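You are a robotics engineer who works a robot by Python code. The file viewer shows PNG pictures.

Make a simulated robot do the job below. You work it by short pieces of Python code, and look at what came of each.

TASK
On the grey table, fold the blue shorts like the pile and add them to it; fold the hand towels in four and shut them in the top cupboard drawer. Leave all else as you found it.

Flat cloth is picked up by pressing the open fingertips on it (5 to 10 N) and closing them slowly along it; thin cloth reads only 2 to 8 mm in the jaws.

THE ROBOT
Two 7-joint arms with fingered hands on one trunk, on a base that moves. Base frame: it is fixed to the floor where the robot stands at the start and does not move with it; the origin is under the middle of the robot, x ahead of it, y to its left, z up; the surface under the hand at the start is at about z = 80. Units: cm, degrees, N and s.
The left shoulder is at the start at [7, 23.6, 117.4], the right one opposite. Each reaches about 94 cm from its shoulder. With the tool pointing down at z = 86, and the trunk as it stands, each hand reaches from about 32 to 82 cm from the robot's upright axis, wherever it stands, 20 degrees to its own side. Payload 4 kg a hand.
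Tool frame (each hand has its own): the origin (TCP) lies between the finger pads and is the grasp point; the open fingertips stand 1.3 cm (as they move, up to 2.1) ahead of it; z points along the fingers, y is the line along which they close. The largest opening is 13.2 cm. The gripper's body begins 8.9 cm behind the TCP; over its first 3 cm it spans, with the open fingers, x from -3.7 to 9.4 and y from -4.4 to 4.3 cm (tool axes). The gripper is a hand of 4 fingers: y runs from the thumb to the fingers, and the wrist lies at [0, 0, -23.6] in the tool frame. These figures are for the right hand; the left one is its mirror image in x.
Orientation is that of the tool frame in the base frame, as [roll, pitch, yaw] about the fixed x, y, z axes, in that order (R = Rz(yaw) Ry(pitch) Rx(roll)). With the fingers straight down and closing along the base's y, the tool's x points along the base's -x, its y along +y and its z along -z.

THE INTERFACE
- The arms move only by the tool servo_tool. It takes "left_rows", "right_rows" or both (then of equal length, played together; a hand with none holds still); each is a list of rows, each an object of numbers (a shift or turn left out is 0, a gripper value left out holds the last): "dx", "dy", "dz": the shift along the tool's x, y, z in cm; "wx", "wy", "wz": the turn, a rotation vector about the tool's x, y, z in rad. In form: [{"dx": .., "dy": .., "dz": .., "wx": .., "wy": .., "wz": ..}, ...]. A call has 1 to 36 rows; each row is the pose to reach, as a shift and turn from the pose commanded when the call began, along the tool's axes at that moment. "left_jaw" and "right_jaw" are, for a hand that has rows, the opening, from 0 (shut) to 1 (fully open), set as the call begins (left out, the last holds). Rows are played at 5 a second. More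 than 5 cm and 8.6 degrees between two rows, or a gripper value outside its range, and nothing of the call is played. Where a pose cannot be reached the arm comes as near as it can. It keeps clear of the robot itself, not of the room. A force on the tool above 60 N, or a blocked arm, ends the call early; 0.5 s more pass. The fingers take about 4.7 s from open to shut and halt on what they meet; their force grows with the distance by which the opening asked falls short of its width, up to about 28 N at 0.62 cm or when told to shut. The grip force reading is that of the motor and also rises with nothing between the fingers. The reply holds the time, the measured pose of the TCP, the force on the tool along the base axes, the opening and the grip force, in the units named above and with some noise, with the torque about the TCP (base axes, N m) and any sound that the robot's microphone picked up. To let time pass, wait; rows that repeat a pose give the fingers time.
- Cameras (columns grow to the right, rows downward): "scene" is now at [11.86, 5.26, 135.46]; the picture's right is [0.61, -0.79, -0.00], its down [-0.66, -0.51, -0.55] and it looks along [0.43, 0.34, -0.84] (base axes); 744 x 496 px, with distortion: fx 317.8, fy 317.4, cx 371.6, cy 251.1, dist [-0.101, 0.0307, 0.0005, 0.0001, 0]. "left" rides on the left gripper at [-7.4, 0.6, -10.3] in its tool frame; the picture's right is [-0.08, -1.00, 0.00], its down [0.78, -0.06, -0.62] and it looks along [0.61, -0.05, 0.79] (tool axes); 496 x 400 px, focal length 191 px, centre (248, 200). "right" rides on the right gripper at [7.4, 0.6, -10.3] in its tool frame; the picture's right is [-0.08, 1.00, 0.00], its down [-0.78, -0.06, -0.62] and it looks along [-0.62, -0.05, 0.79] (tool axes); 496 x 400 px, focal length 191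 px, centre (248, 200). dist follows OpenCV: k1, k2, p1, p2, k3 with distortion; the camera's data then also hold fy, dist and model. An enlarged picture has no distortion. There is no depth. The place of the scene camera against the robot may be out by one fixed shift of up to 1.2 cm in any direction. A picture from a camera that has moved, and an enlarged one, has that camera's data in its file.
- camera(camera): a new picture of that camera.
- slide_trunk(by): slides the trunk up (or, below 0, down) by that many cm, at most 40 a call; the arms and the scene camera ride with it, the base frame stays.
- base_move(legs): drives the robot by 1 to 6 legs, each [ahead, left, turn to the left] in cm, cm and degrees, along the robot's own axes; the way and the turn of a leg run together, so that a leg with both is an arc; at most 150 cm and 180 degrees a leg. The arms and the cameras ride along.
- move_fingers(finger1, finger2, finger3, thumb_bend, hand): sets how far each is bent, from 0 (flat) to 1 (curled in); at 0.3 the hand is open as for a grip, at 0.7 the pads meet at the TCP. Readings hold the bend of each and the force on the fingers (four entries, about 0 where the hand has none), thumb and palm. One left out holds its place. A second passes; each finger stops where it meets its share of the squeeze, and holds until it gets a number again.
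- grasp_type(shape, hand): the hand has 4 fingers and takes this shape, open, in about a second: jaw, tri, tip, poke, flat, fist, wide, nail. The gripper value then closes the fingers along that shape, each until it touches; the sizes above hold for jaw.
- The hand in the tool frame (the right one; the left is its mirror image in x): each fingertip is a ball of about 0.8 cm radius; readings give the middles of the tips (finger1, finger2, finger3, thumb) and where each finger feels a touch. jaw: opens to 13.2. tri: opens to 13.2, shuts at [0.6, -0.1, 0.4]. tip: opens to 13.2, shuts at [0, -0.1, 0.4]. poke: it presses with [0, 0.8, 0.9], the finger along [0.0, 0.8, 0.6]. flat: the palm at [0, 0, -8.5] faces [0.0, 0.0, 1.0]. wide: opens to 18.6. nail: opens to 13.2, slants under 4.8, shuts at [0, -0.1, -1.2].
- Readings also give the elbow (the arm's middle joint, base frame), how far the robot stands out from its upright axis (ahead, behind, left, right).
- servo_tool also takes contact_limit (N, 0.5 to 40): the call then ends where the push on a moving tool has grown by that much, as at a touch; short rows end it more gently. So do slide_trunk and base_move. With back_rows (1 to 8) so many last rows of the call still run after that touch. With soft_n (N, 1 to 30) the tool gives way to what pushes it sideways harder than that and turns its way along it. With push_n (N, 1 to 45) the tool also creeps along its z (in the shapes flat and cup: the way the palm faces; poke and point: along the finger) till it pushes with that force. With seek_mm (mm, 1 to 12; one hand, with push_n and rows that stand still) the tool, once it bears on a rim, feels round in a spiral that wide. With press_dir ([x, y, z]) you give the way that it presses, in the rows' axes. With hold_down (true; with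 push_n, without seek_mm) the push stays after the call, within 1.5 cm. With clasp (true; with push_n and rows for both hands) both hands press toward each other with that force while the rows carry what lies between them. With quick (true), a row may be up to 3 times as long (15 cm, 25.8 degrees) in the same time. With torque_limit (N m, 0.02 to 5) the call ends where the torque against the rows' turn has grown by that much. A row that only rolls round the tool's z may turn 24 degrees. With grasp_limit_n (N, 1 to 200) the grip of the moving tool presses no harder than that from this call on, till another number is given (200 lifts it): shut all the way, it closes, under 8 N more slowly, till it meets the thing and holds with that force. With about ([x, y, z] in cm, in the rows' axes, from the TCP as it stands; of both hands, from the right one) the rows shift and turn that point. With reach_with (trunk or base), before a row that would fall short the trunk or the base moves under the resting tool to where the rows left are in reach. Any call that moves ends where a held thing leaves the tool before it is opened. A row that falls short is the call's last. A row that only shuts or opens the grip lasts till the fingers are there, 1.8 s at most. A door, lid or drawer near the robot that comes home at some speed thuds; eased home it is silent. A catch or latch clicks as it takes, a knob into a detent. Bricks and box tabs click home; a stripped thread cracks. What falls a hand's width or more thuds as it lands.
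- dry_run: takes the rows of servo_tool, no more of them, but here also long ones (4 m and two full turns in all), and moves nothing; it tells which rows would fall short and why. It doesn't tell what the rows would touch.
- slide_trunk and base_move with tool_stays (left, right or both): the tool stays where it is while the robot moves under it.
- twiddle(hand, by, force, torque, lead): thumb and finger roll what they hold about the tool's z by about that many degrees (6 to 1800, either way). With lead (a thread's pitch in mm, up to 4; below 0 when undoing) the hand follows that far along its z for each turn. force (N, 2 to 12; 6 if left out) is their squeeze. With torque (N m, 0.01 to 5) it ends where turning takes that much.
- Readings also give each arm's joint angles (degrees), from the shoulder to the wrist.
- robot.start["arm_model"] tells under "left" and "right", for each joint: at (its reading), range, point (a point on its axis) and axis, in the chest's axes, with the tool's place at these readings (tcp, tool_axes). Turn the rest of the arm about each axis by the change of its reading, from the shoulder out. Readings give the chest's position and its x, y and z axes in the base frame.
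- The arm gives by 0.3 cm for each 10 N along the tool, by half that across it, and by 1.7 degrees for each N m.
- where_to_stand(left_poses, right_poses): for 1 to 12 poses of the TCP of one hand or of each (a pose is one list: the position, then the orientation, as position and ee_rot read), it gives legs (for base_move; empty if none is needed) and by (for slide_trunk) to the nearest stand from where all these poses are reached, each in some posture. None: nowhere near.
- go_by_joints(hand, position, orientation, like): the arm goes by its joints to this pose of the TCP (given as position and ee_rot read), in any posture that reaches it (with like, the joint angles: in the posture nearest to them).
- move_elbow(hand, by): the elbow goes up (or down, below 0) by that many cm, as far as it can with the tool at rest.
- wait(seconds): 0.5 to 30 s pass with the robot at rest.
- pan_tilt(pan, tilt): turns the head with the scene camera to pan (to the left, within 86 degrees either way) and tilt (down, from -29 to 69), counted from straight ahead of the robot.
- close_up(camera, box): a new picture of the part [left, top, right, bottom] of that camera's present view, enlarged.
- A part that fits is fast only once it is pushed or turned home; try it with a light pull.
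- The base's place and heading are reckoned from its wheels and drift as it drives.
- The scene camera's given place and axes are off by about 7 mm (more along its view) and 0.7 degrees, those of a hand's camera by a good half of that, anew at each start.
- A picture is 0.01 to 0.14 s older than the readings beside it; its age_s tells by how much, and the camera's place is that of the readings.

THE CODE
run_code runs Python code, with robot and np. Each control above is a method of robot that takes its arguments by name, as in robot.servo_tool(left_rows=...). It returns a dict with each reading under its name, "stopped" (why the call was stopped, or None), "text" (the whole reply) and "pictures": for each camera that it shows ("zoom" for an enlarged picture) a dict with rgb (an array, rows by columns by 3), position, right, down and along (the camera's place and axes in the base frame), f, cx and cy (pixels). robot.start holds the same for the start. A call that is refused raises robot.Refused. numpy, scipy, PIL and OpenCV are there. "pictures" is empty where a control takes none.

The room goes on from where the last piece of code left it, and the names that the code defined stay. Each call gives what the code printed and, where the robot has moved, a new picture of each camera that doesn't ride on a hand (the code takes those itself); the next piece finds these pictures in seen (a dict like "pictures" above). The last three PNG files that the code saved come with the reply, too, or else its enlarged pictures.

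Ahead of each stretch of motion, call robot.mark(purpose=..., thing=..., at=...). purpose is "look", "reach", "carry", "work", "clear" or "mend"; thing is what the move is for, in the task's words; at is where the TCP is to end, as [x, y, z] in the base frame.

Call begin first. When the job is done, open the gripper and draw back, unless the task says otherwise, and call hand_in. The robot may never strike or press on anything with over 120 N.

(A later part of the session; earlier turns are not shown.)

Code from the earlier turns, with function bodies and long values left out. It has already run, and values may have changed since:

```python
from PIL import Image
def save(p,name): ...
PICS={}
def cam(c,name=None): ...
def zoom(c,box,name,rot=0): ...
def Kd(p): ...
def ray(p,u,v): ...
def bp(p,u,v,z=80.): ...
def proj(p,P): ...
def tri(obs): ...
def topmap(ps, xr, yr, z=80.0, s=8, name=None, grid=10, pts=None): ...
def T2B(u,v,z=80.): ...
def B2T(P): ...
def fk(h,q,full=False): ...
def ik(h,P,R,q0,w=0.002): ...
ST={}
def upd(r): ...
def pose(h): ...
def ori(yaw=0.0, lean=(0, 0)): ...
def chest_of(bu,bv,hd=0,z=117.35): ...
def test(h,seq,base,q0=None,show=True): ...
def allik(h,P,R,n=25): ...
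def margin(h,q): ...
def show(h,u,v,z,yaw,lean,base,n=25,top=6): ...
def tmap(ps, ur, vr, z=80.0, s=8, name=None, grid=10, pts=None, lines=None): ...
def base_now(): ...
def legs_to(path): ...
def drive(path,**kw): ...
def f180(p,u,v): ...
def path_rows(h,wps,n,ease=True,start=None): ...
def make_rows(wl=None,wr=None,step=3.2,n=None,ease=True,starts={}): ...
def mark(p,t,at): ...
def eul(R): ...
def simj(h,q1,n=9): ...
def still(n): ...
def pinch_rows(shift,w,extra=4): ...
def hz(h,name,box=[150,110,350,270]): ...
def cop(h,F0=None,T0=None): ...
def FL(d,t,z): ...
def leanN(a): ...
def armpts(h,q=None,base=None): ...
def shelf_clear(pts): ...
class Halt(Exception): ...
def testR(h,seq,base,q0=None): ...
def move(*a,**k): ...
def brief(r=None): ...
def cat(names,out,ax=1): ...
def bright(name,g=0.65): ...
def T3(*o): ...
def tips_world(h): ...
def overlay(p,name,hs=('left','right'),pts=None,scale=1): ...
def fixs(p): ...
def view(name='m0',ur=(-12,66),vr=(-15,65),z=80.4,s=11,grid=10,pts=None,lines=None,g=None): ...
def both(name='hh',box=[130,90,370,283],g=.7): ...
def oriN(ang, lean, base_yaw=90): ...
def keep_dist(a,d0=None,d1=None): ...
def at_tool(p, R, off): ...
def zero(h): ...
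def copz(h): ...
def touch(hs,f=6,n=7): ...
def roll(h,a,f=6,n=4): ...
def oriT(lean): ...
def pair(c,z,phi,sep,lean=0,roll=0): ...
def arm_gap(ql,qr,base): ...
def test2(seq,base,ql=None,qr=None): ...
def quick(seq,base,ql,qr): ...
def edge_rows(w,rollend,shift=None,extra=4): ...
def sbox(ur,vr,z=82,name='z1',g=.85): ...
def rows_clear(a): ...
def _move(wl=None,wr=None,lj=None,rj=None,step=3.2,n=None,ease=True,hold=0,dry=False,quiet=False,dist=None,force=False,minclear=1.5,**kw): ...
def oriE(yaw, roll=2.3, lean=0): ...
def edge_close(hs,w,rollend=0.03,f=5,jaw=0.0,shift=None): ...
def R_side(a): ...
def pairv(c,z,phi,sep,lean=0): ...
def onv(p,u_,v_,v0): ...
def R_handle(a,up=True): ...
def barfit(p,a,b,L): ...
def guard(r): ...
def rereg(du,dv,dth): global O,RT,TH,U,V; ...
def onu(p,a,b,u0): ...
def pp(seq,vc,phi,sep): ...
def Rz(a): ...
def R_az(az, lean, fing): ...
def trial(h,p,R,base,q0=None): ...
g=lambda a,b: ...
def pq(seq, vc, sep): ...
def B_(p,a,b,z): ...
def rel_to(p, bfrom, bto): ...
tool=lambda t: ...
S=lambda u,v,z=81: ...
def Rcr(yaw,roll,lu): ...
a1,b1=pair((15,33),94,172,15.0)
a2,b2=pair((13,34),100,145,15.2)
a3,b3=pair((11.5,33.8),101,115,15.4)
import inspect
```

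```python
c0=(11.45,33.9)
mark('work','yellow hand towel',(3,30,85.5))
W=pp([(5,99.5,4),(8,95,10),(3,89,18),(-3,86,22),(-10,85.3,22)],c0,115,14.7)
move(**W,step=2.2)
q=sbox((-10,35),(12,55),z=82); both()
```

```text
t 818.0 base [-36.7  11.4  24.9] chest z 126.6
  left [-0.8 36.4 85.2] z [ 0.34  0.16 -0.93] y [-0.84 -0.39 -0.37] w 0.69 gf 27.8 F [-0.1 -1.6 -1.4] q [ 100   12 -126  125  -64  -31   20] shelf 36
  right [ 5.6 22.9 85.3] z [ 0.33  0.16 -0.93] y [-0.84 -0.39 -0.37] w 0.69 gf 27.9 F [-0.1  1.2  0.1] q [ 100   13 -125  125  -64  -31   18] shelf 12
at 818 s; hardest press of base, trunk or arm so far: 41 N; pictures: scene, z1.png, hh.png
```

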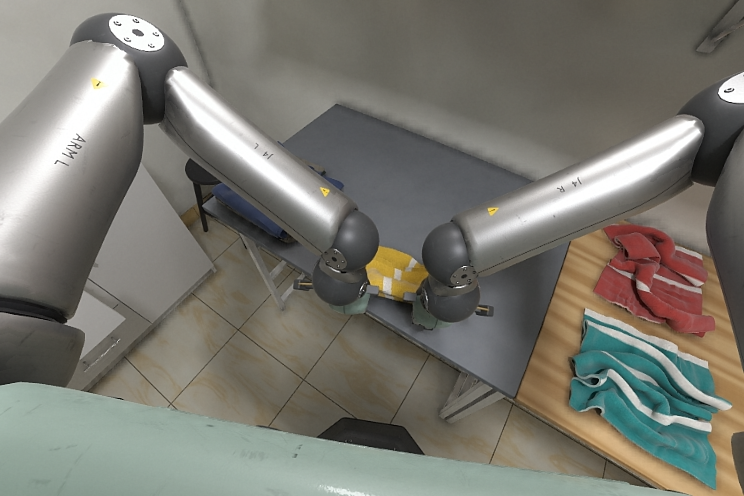

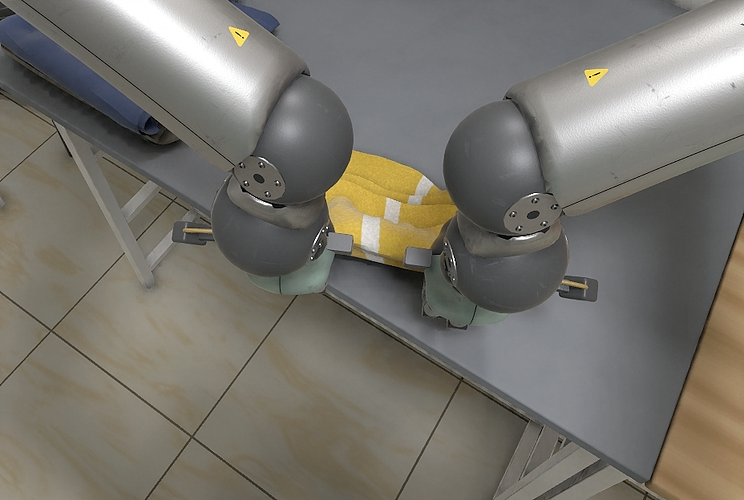

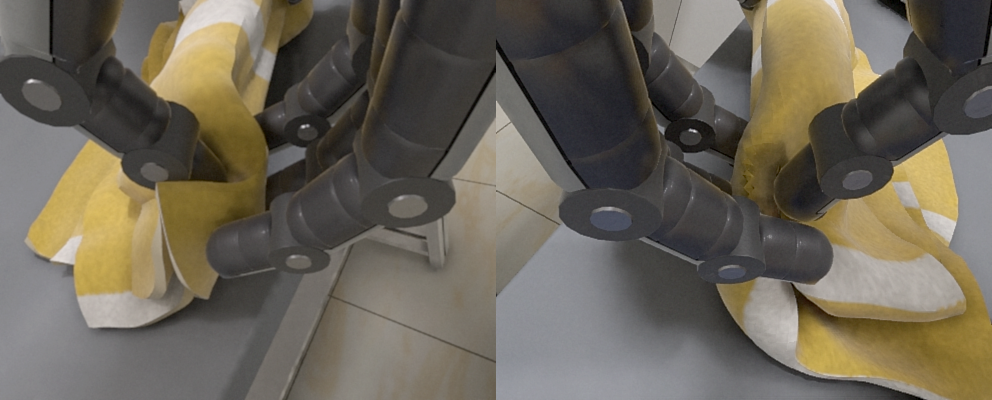

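```python
q=fixs(zoom('scene',[345,225,445,315],'z1')); PICS['z1']=q
a=cam('left','l0'); b=cam('right','r0')
Image.fromarray(np.hstack([np.rot90(a['rgb'],2),np.rot90(b['rgb'],2)])).resize((1488,600)).save('lr.png')
view('m0',ur=(-8,28),vr=(14,52),z=81,s=20,grid=5)
```

```text
at 818 s; hardest press of base, trunk or arm so far: 41 N; pictures: r0.png, lr.png, m0.png
```

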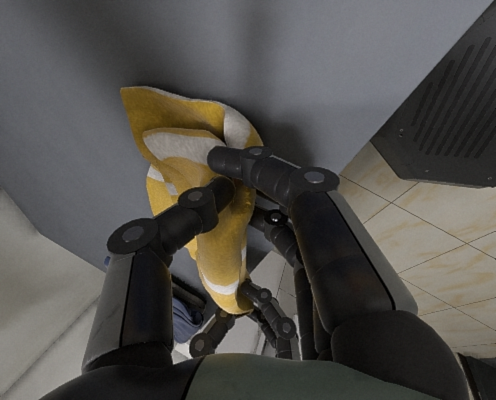

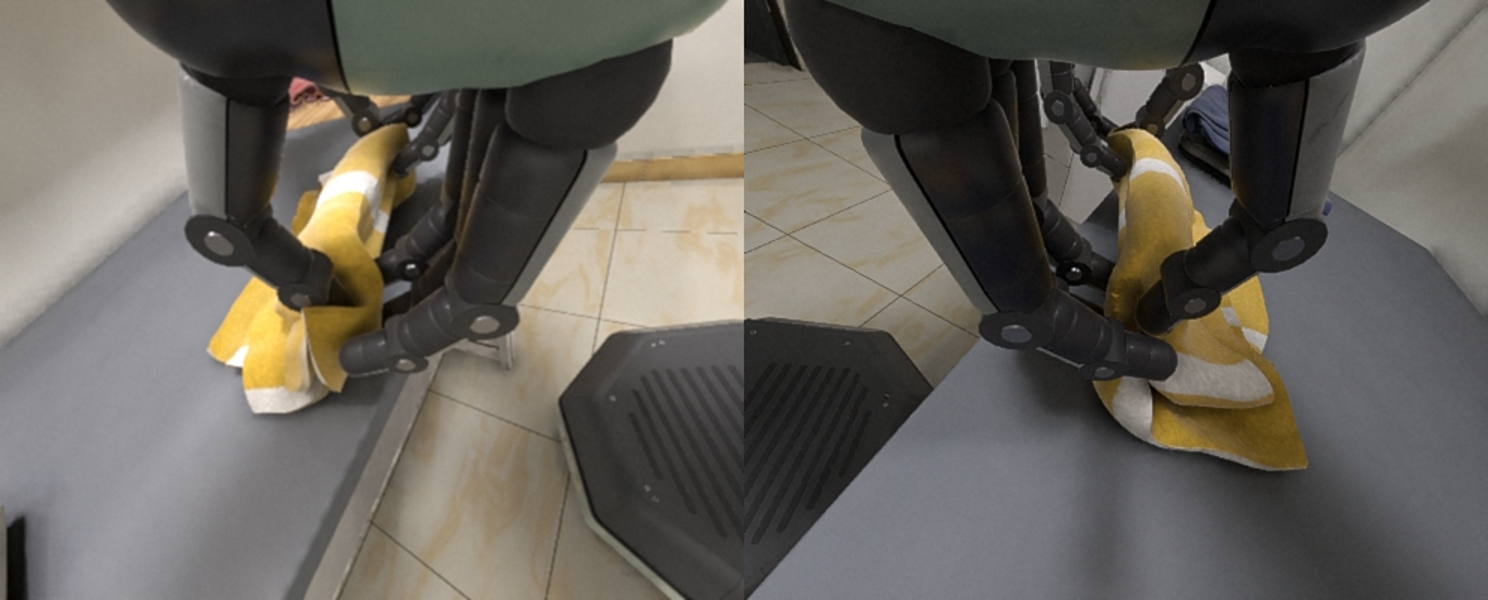

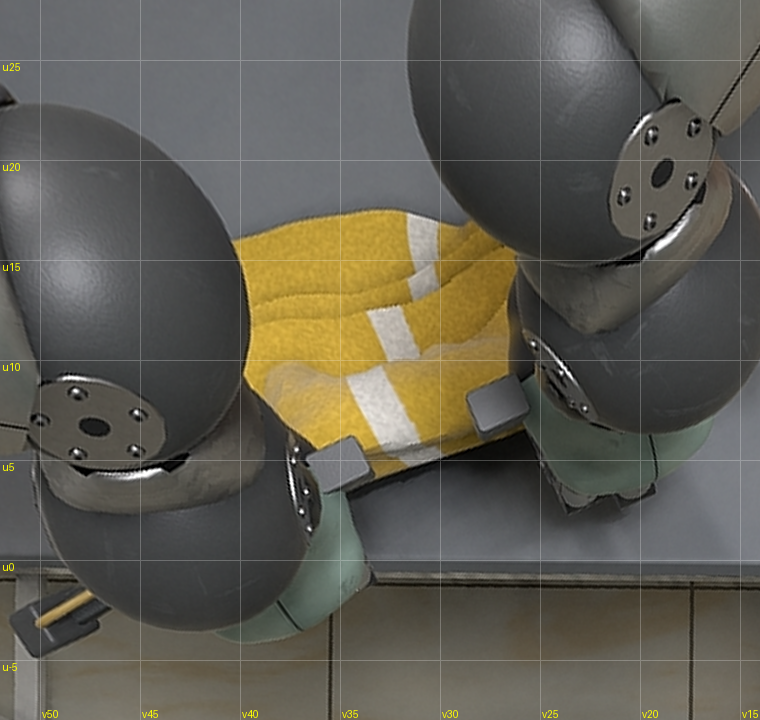

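```python
zl=zoom('left',[240,105,375,240],'zl',rot=180); zr=zoom('right',[105,70,275,240],'zr',rot=180)
bright('zl',0.8); bright('zr',0.8)
print(zl['rgb'].shape, zr['rgb'].shape)
bright('z1',0.9)
```

```text
(400, 496, 3) (400, 496, 3)
at 818 s; hardest press of base, trunk or arm so far: 41 N; pictures: zl.png, zr.png, z1.png
```

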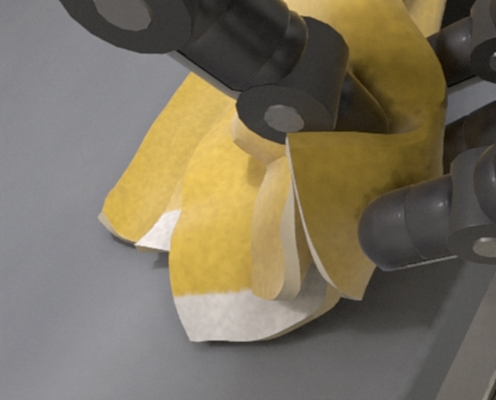

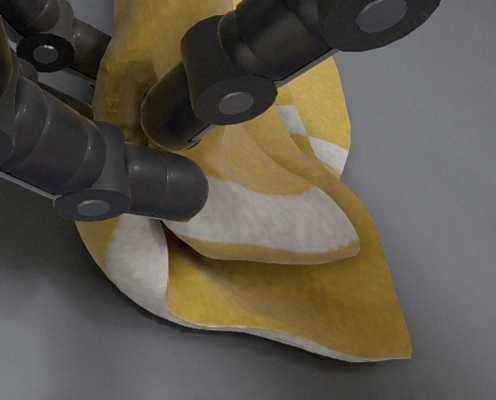

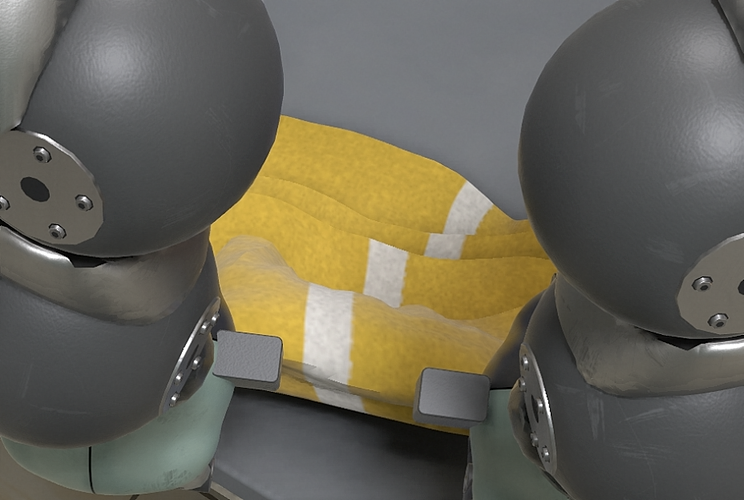

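```python
e=np.array([0.906,0.423]); n_=np.array([-0.423,0.906]); cc=(B2T(pose('left')[0])+B2T(pose('right')[0]))[:2]/2
def sw(P): P=B2T(P); return np.round([(P[:2]-cc)@e,(P[:2]-cc)@n_,P[2]],1)
for nm,p,px,zs in [('Rbot',zr,(410,357),[80.4,81]),('Rtop',zr,(358,253),[81.5,82.5,83.5]),('Rbotloop',zr,(170,312),[80.4,81.5]),('Rmid',zr,(350,150),[80.4]),('L1',zl,(100,217),[80.4]),('L2',zl,(138,247),[80.6]),('L3',zl,(190,340),[81,82,83]),('L4',zl,(362,298),[82,83,84,85]),('L4b',zl,(288,134),[84,86,87])]:
    print(nm,[sw(bp(p,*g(*px),z)) for z in zs])
q=PICS['z1']
for nm,px,zs in [('bot',(470,181),[80.4]),('bot',(285,116),[80.4]),('2',(432,235),[80.8]),('3',(425,254),[81.5,82.5]),('4',(370,238),[81.5,82.5]),('roll',(330,286),[86,87])]:
    print(nm,[sw(bp(q,*px,z)) for z in zs])
```

```text
Rbot [array([ 14.1, -13. ,  80.4]), array([ 13.3, -13. ,  81. ])]
Rtop [array([12.3, -9.4, 81.5]), array([11. , -9.8, 82.5]), array([  9.8, -10.2,  83.5])]
Rbotloop [array([  3.8, -11.4,  80.4]), array([  3.2, -11.7,  81.5])]
Rmid [array([16.3, -3.2, 80.4])]
L1 [array([16.4,  4.9, 80.4])]
L2 [array([13.2,  6.6, 80.6])]
L3 [array([ 8.9, 10.2, 81. ]), array([ 7.9, 10.6, 82. ]), array([ 7. , 10.9, 83. ])]
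L4 [array([ 2.7,  9.7, 82. ]), array([ 2.1, 10.1, 83. ]), array([ 1.6, 10.5, 84. ]), array([ 1. , 10.9, 85. ])]
L4b [array([ 4.8,  5.5, 84. ]), array([ 3. ,  7.3, 86. ]), array([ 2.2,  8.1, 87. ])]
bot [array([14.7, -4.7, 80.4])]
bot [array([17.1,  3.8, 80.4])]
2 [array([11.4, -3.2, 80.8])]
3 [array([10. , -3. , 81.5]), array([ 9.4, -2.9, 82.5])]
4 [array([10.4, -0.6, 81.5]), array([ 9.8, -0.6, 82.5])]
roll [array([ 5.2,  0.8, 86. ]), array([ 4.6,  0.8, 87. ])]
at 818 s; hardest press of base, trunk or arm so far: 41 N; pictures: none, as the robot has not moved
```

```python
def pw(seq,sep,phi=115,c0=(11.45,33.9)):
    e=np.array([np.sin(np.radians(phi)),-np.cos(np.radians(phi))]); n=np.array([-e[1],e[0]])
    L=[];Rr=[]
    for (s,w,z,lean) in seq:
        a,b=pair(np.array(c0)+e*s+n*w,z,phi,sep,lean=lean); L.append(a); Rr.append(b)
    return dict(wl=L,wr=Rr)
def sw(P,c0=(11.45,33.9)):
    P=B2T(P); d=P[:2]-np.array(c0); return np.round([d@np.array([0.906,0.423]),d@np.array([-0.423,0.906]),P[2]],1)
mark('mend','yellow hand towel',(29,33,84))
W=pw([(-13,-2,93,15),(-13,-5,100.5,8),(-6,-7,95.5,0),(5,-8,89,0),(16,-8,84,0)],14.7)
move(**W,step=2.6,dry=True)
move(**W,step=2.6)
q=sbox((0,45),(10,52),z=82); both()
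```

```text
dry 22 shelf 9.5 ['left hand would fall short: row 21, 22 (row 21: joint 3 at its end (1 is at the shoulder); short by 1.0 cm and 0.0 degrees; another posture of the arm reaches the last pose; with reach_with the robot looks for a place from which the rows are in reach)']
Traceback (most recent call last):
  File "code257", line 12, in <module>
    move(**W,step=2.6)
    ~~~~^^^^^^^^^^^^^^
  File "code38", line 4, in move
    r=_move(*a,**k)
  File "code73", line 22, in _move
    if 'fall short' in r['text'] and not force and 'reach_with' not in kw: raise Halt(t)
                                                                           ^^^^^^^^^^^^^
Halt: ['left hand would fall short: row 21, 22 (row 21: joint 3 at its end (1 is at the shoulder); short by 1.0 cm and 0.0 degrees; another posture of the arm reaches the last pose; with reach_with the robot looks for a place from which the rows are in reach)']
at 818 s; hardest press of base, trunk or arm so far: 41 N; pictures: scene
```

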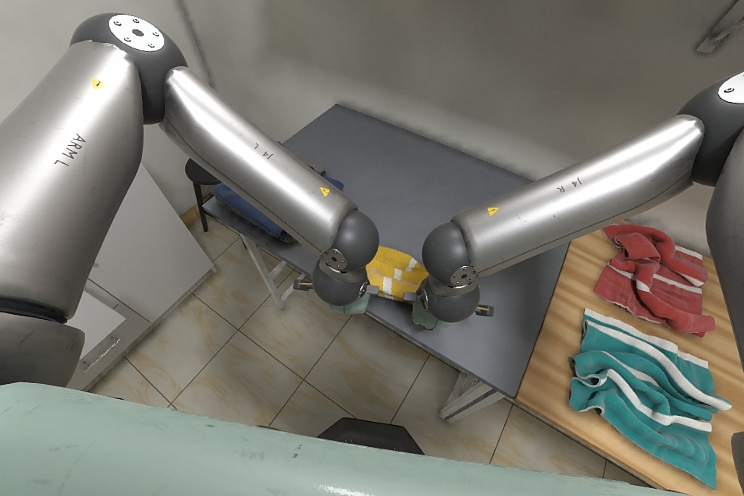

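```python
W=pw([(-13,-1,93,15),(-14,-3,100.5,8),(-7,-4.5,95.5,0),(4,-4.5,89,0),(14,-4.5,84,0)],14.7)
r=move(**W,step=2.6,dry=True)
if 'fall short' not in r['text']:
    move(**W,step=2.6)
    q=sbox((0,45),(10,52),z=82); both()
```

```text
dry 21 shelf 10.8 ['every row is in reach']
t 823.4 base [-36.7  11.4  24.9] chest z 126.7
  left [23.  42.4 84.1] z [ 0.01 -0.   -1.  ] y [-0.9  -0.43 -0.  ] w 0.63 gf 27.7 F [-0.4 -2.1 -1.2] q [  89  -11 -133   34  -61   33  -36] shelf 15
  right [29.1 29.1 84.3] z [ 0.   -0.01 -1.  ] y [-0.9  -0.43  0.  ] w 0.49 gf 27.9 F [-3.3 -1.7  4.1] q [  92    3 -129   48  -61   26  -38] shelf 12
at 823 s; hardest press of base, trunk or arm so far: 41 N; pictures: scene, z1.png, hh.png
```

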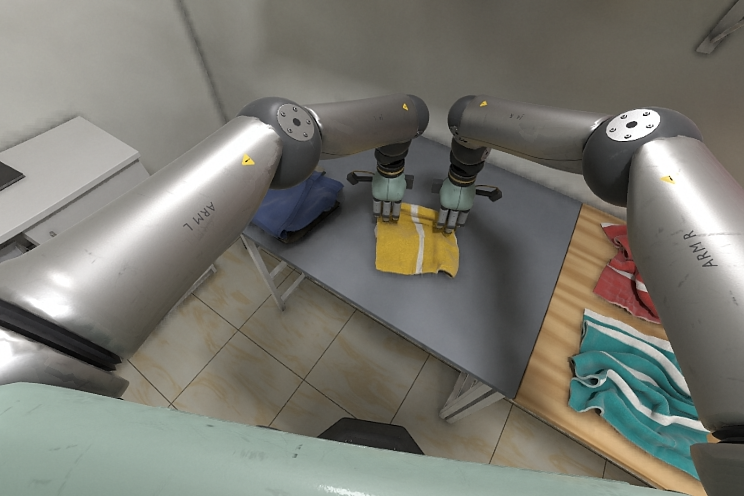

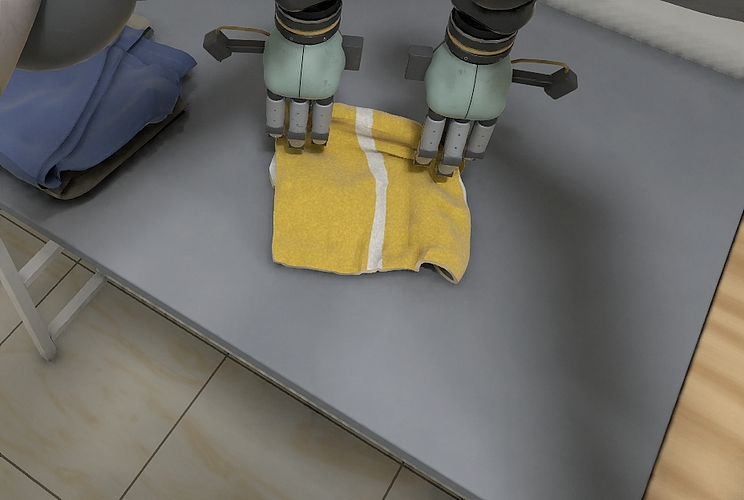

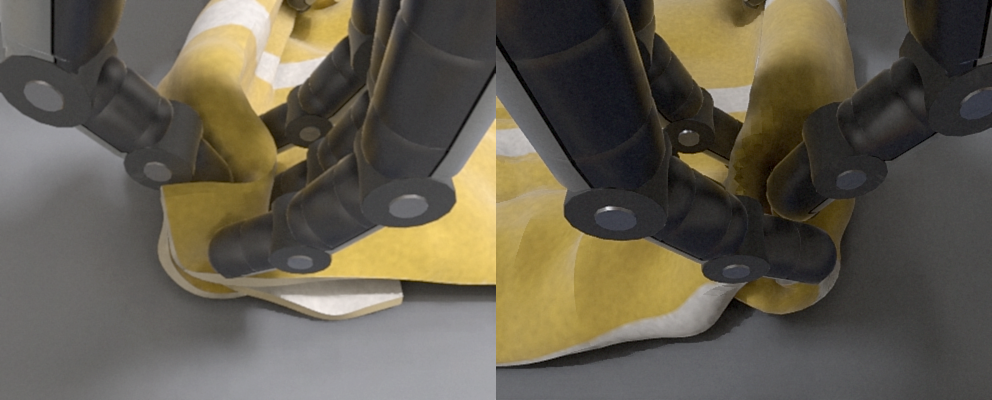

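```python
view('m0',ur=(0,38),vr=(14,52),z=80.8,s=20,grid=5)
q=PICS['z1']
for nm,px in [('Lnear',(273,262)),('stripe',(374,272)),('a',(420,270)),('Rnear',(458,283)),('Rmid',(470,220)),('Lmid',(275,160))]:
    print(nm,sw(bp(q,*px,80.7)),B2T(bp(q,*px,80.7)).round(1))
a=cam('left','l0'); b=cam('right','r0')
Image.fromarray(np.hstack([np.rot90(a['rgb'],2),np.rot90(b['rgb'],2)])).resize((1488,600)).save('lr.png')
z=fixs(zoom('scene',[365,200,470,290],'z2')); PICS['z2']=z
```

```text
Lnear [ 0.   3.7 80.7] [ 9.9 37.3 80.7]
stripe [ 0.2 -6.4 80.7] [14.4 28.2 80.7]
a [  1.1 -10.9  80.7] [17.1 24.5 80.7]
Rnear [  0.1 -14.6  80.7] [17.8 20.7 80.7]
Rmid [  7.9 -16.   80.7] [25.4 22.8 80.7]
Lmid [13.1  5.2 80.7] [21.1 44.1 80.7]
at 823 s; hardest press of base, trunk or arm so far: 41 N; pictures: r0.png, lr.png, z2.png
```

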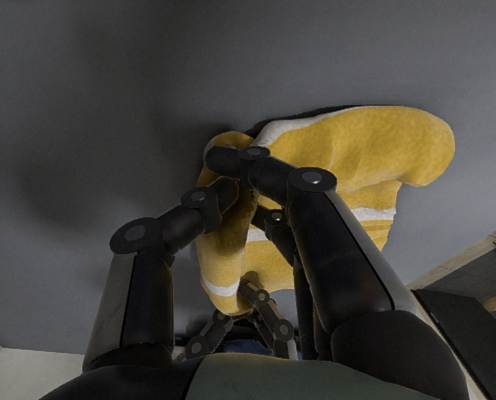

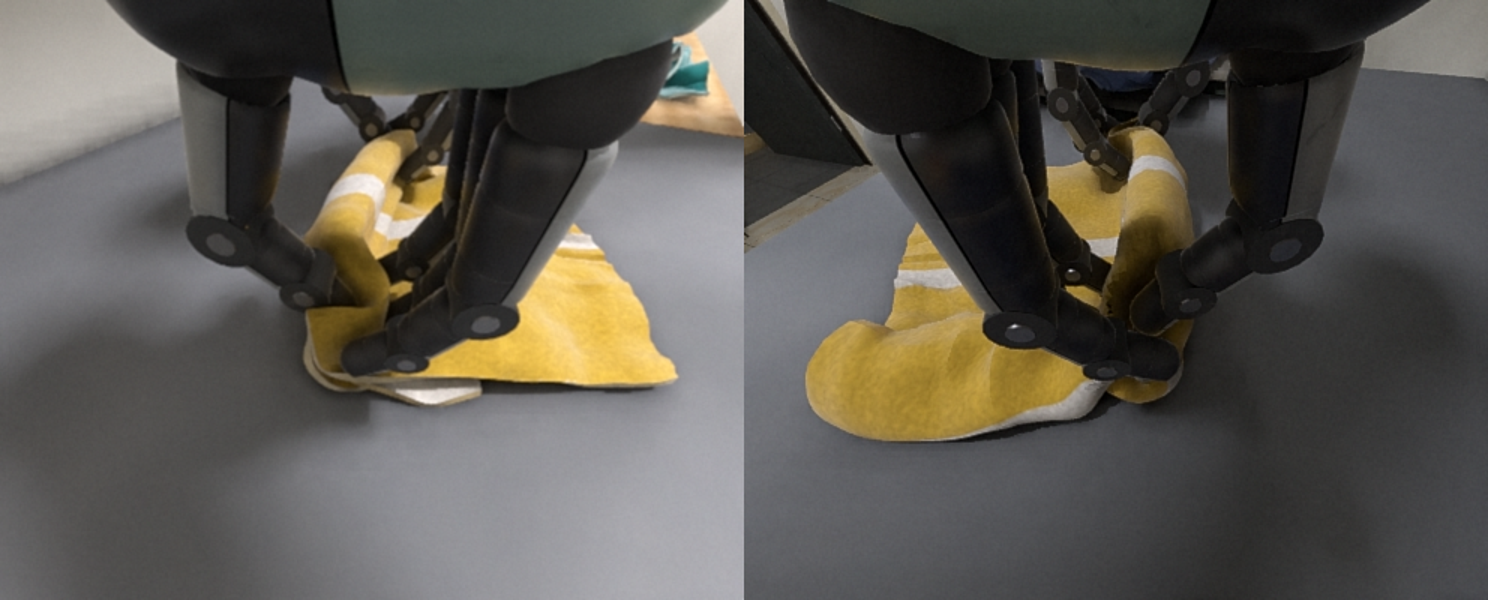

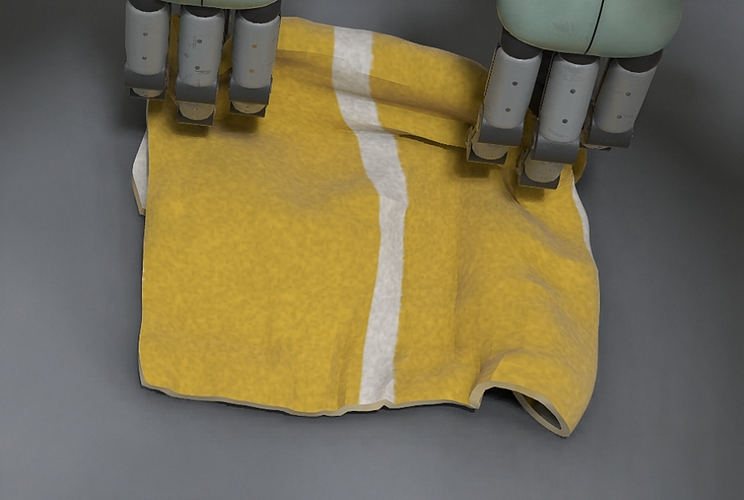

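```python
def ph(s,w,z,roll=2.3,phi=115,c0=(11.45,33.9),lean=0):
    e=np.array([np.sin(np.radians(phi)),-np.cos(np.radians(phi))]); n=np.array([-e[1],e[0]])
    p=np.array(c0)+e*s+n*w
    return ((p[0],p[1],z),oriE(phi,roll,lean))
mark('mend','yellow hand towel',(18,30,86))
wl=[ph(14,2.85,84.6,0),ph(13.5,2.85,88.5,0),ph(8,1.5,89),ph(4.8,0.5,86.5)]
wr=[ph(14,-11.85,84.8,0),ph(13.5,-11.85,88.7,0),ph(7.5,-12,89.2),ph(4.0,-12,87)]
r=upd(robot.servo_tool(left_rows=still(3),right_rows=still(3),left_jaw=0.33,right_jaw=0.33))
move(wl,wr,step=2.2)
q=sbox((0,45),(10,52),z=82); both()
```

```text
t 829.2 base [-36.7  11.4  24.9] chest z 126.8
  left [15.6 36.4 86.5] z [ 0.03  0.02 -1.  ] y [-0.91 -0.42 -0.03] w 4.36 gf 0.0 F [-0.7 -0.5 -1.1] q [  95    3 -117   74  -65   10  -18] shelf 17
  right [20.1 24.7 86.9] z [ 0.03  0.02 -1.  ] y [-0.91 -0.42 -0.04] w 4.46 gf 0.1 F [ 0.2 -0.8  0.2] q [  96   21 -116   87  -66    5  -23] shelf 11
at 829 s; hardest press of base, trunk or arm so far: 41 N; pictures: scene, z1.png, hh.png
```

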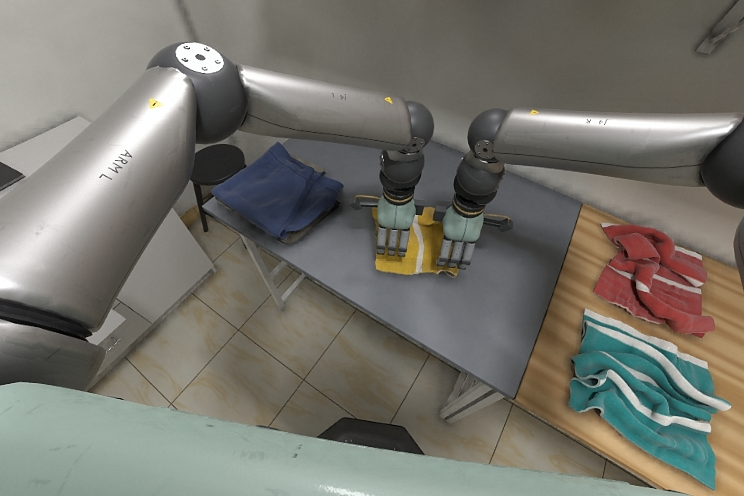

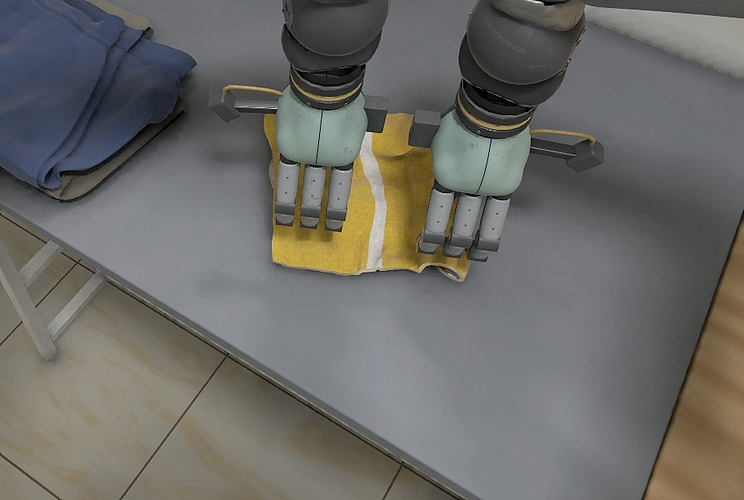

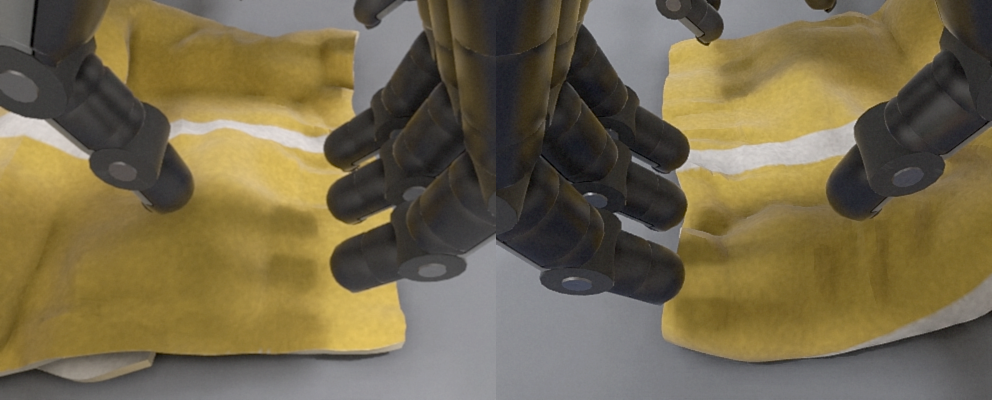

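```python
a=cam('left','l0'); b=cam('right','r0')
zl=zoom('left',[140,100,400,310],'zl',rot=180); zr=zoom('right',[100,90,360,300],'zr',rot=180)
Image.fromarray(np.hstack([np.array(Image.open('zl.png')),np.array(Image.open('zr.png'))])).resize((1488,600)).save('lr.png'); bright('lr',0.75)
hl=PICS['hl']
for nm,px,z in [('L1c',(404,345),80.7),('L2c?',(385,355),80.3),('L2e',(300,358),80.3),('L3c',(155,360),80.5),('L3b',(95,381),80.3)]:
    print(nm,sw(bp(hl,*g(*px),z)))
for h in('left','right'):
    P,R=pose(h); print(h,[sw(P+R@np.array(t)) for t in ST[h+'_fingertips']] if np.abs(np.array(ST[h+'_fingertips'])).max()<15 else [sw(t) for t in ST[h+'_fingertips']])
```

```text
L1c [-1.   3.5 80.7]
L2c? [-0.4  3.8 80.3]
L2e [ 2.8  4.1 80.3]
L3c [ 8.4  4.6 80.5]
L3b [10.5  5.5 80.3]
left [array([ 1.8,  2.8, 85.8]), array([ 1.8,  0.5, 85.9]), array([ 1.8, -1.8, 85.8]), array([ 7.9,  0.6, 86.2])]
right [array([  1. , -14.3,  86.2]), array([  1. , -12. ,  86.2]), array([ 1.2, -9.7, 86.2]), array([  7.2, -12. ,  86.7])]
at 829 s; hardest press of base, trunk or arm so far: 41 N; pictures: zl.png, zr.png, lr.png
```

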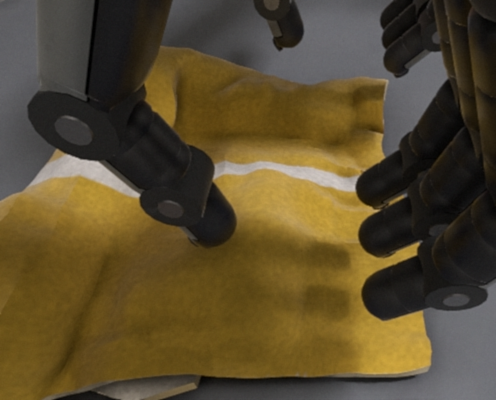

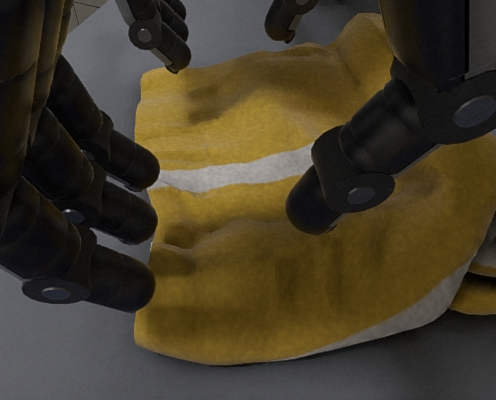

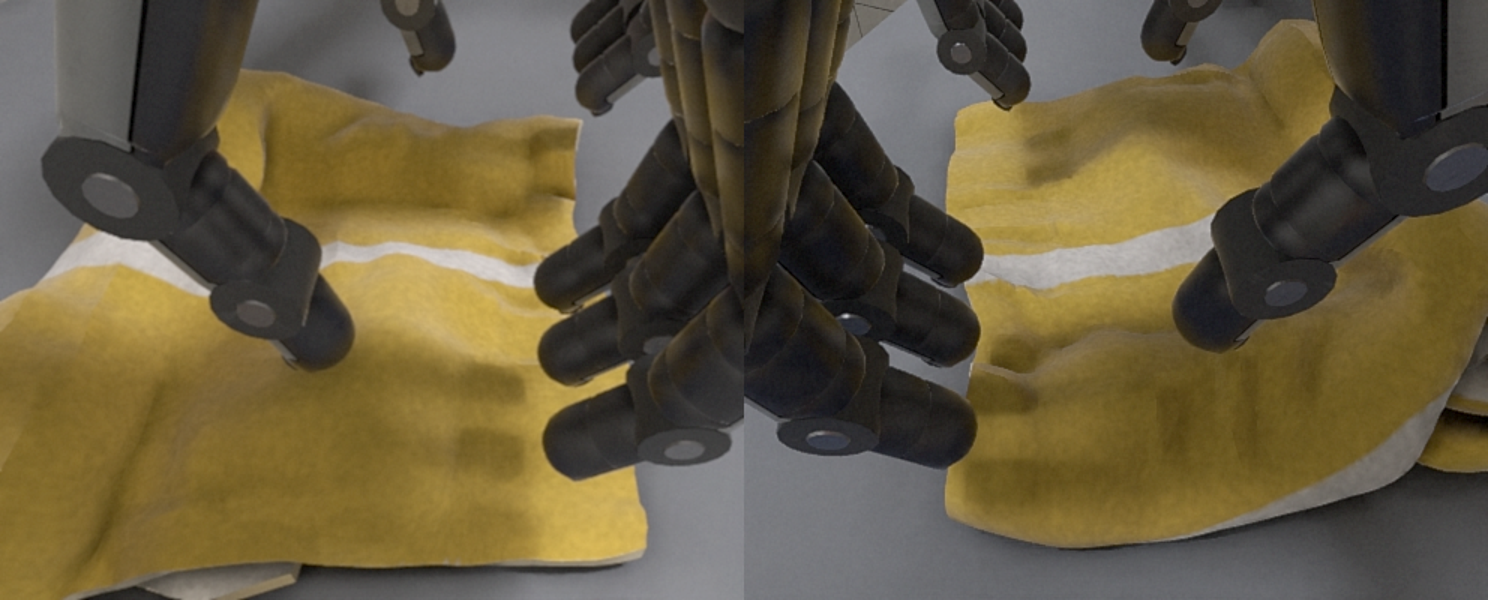

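```python
mark('reach','yellow hand towel',(18,30,81.5))
move([ph(4.7,-0.4,82.8)],[ph(3.7,-12,82.8)],step=1.6,quiet=True)
touch(['left','right'],6.5,6)
both()
```

```text
t 832.3 base [-36.7  11.4  24.9] chest z 127.1
  left [15.9 35.5 81.9] z [ 0.04  0.02 -1.  ] y [-0.91 -0.42 -0.04] w 4.36 gf 0.0 F [-1.3 -0.6  6.2] q [  90    0 -119   68  -62    8  -19] shelf 20
  right [19.9 24.5 82.3] z [ 0.04  0.01 -1.  ] y [-0.91 -0.42 -0.04] w 4.19 gf 0.2 F [ 0.1 -0.7  1.6] q [  92   19 -118   84  -62    2  -25] shelf 11
left cop (array([-0. ,  0.6, -6.7]), array([-0.,  1.,  1.]), np.float64(0.2), np.float64(-0.1)) [[-2.2, 3.01, 0.57], [0.06, 3.06, 0.49], [2.31, 2.94, 0.53], [-0.07, -3.1, 0.41]]
right cop (array([-0.1, -0. , -0.5]), array([11., -0., -1.]), np.float64(-0.4), np.float64(-21.2)) [[2.34, 2.99, 0.52], [-0.03, 3.0, 0.57], [-2.28, 2.81, 0.53], [0.03, -3.06, 0.47]]
at 832 s; hardest press of base, trunk or arm so far: 41 N; pictures: scene, hh.png
```

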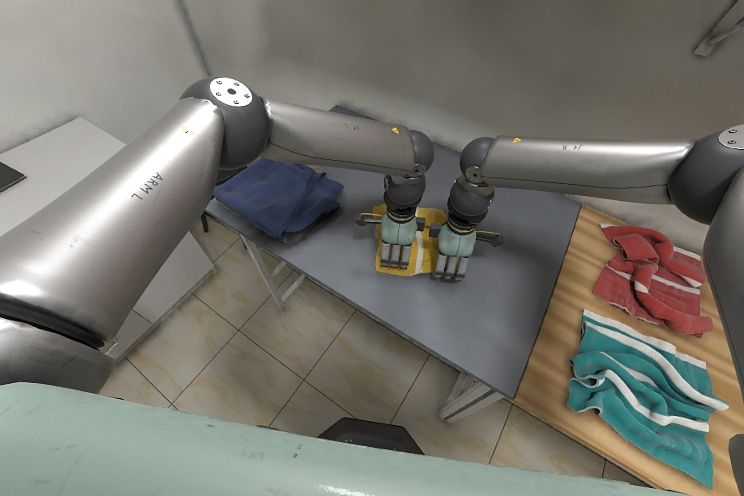

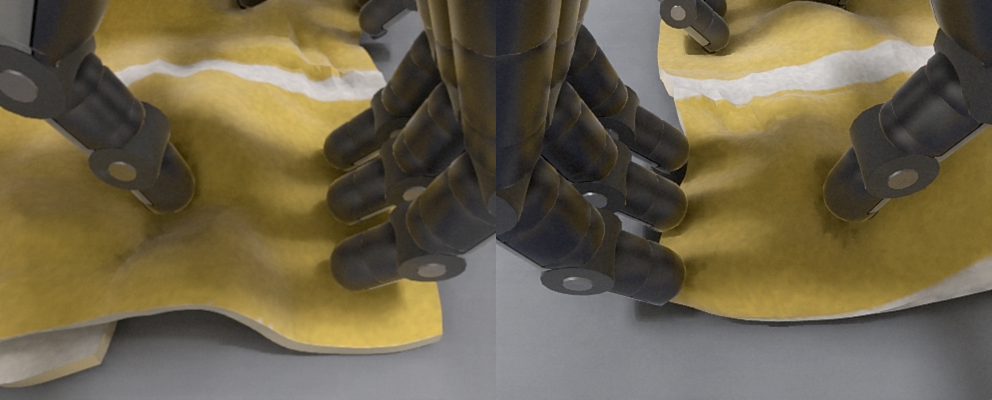

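```python
r=guard(upd(robot.servo_tool(right_rows=still(4),push_n=6.5))); brief(r); print(copz('right'))
if ST['right_force'][2]>4:
    edge_close(['left','right'],4.3,rollend=0.03,f=6,jaw=0.0)
both()
```

```text
t 833.8 base [-36.7  11.4  24.9] chest z 127.1
  left [15.9 35.5 81.9] z [ 0.04  0.02 -1.  ] y [-0.91 -0.42 -0.04] w 4.36 gf 0.2 F [-2.5 -1.7  6.7] q [  90    0 -119   68  -62    8  -19] shelf 20
  right [19.9 24.6 82. ] z [ 0.04  0.01 -1.  ] y [-0.91 -0.42 -0.04] w 4.36 gf 0.0 F [ 0.  -0.8  4.6] q [  91   19 -119   84  -61    2  -25] shelf 12
(array([-0. , -0.1, -3.5]), array([18., -4., -1.]), np.float64(-1.2), np.float64(-5.1))
t 836.7 base [-36.7  11.4  25. ] chest z 127.1
  left [17.5 36.3 81.9] z [ 0.06  0.03 -1.  ] y [-0.91 -0.42 -0.07] w 0.33 gf 28.2 F [-3.  -0.6  4.6] q [  90   -1 -120   65  -61    8  -21] shelf 20
  right [21.5 25.4 81.9] z [ 0.07  0.03 -1.  ] y [-0.9  -0.42 -0.07] w 0.13 gf 27.8 F [-0.6 -1.   4.1] q [  91   18 -119   81  -60    1  -26] shelf 12
left [[-2.29, -0.29, 0.16], [0.0, 2.2, 0.39], [2.25, 0.48, 0.51], [-0.05, -0.07, -0.11]]
right [[2.32, -0.09, 0.24], [-0.02, 1.06, 0.6], [-2.34, 0.05, 0.34], [0.03, -1.0, 0.19]]
at 837 s; hardest press of base, trunk or arm so far: 41 N; pictures: scene, hh.png
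```

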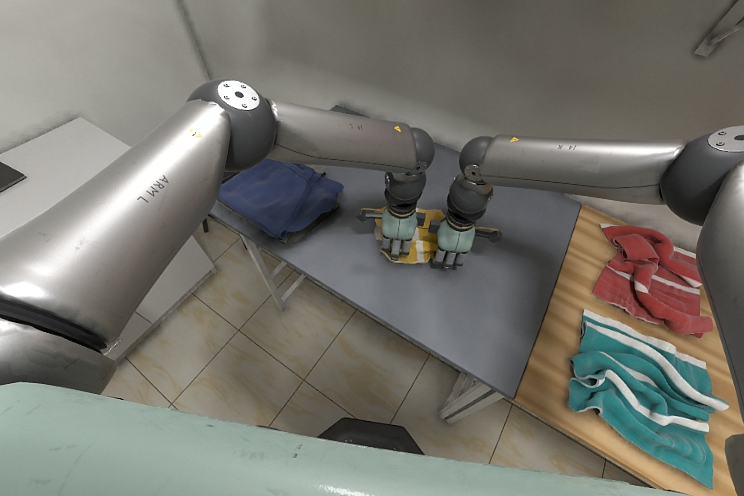

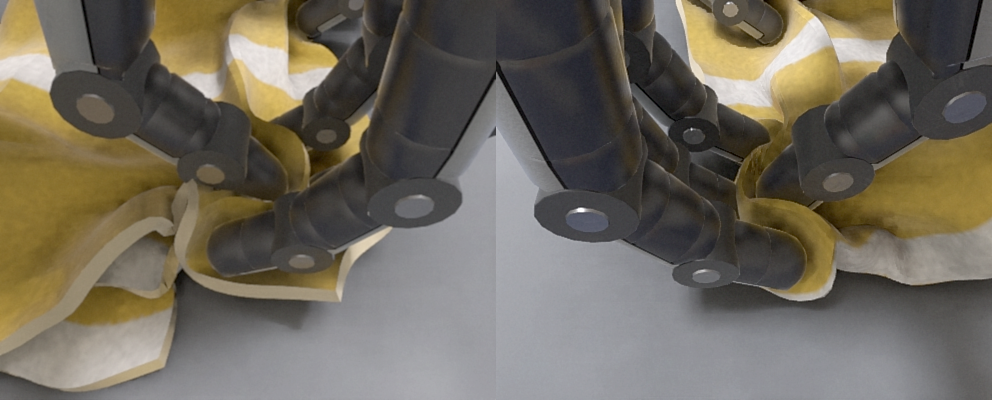

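```python
mark('mend','yellow hand towel',(21,31,90))
move([ph(8,-0.3,89,0,lean=12)],[ph(7.2,-12,89,0,lean=12)],step=1.6)
both(); q=sbox((0,45),(10,52),z=84)
```

```text
t 838.9 base [-36.7  11.4  24.9] chest z 127.1
  left [18.9 37.  88.9] z [ 0.19  0.09 -0.98] y [-0.89 -0.41 -0.21] w 0.0 gf 27.9 F [-0.  -2.5 -0.8] q [  97    4 -116   78  -63    0  -15] shelf 17
  right [23.1 26.  88.9] z [ 0.18  0.08 -0.98] y [-0.88 -0.42 -0.2 ] w 0.07 gf 28.2 F [-0.5  1.3 -0.4] q [  98   23 -116   91  -63   -4  -22] shelf 10
at 839 s; hardest press of base, trunk or arm so far: 41 N; pictures: scene, hh.png, z1.png
```

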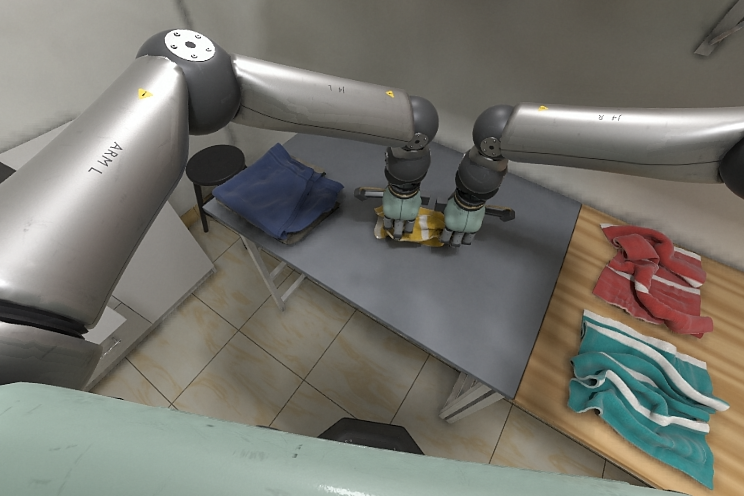

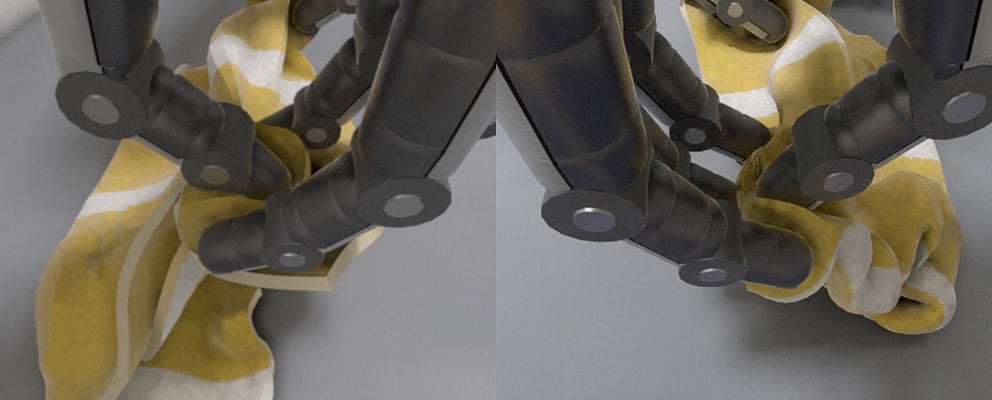

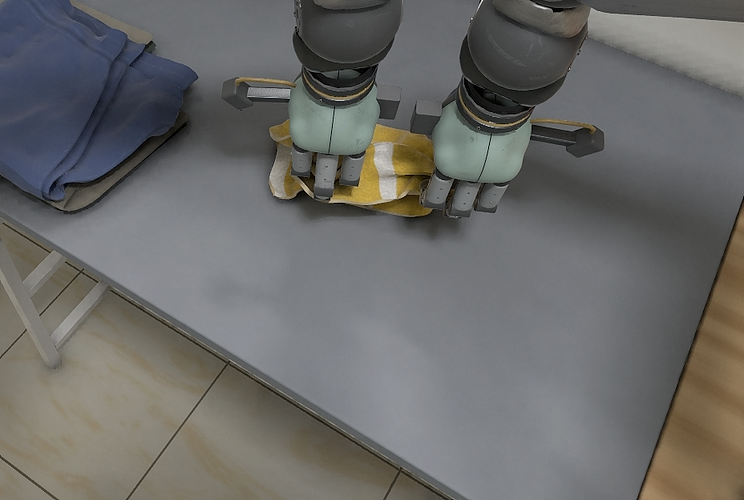

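```python
move([ph(12,-1,100,0,lean=22),ph(15,-1.5,111,0,lean=35)],[ph(11.6,-12.7,100,0,lean=22),ph(15,-13.2,111,0,lean=35)],step=2.6)
a=cam('left','l0'); b=cam('right','r0')
Image.fromarray(np.hstack([np.rot90(a['rgb'],2),np.rot90(b['rgb'],2)])).resize((1488,600)).save('lr.png'); bright('lr',0.8)
q=sbox((5,50),(10,52),z=98)
```

```text
t 841.8 base [-36.7  11.4  24.9] chest z 126.7
  left [ 25.7  38.9 111. ] z [ 0.52  0.24 -0.82] y [-0.74 -0.35 -0.57] w 0.0 gf 27.9 F [ 0.  -2.4 -0.9] q [ 117    6 -109   84  -69   -6  -11] shelf 11
  right [ 30.6  28.1 111.1] z [ 0.52  0.25 -0.82] y [-0.74 -0.34 -0.58] w 0.07 gf 28.0 F [-0.8  2.  -0.4] q [ 118   29 -110   99  -67  -10  -21] shelf 7
at 845 s; hardest press of base, trunk or arm so far: 41 N; pictures: scene, r0.png, lr.png, z1.png
```

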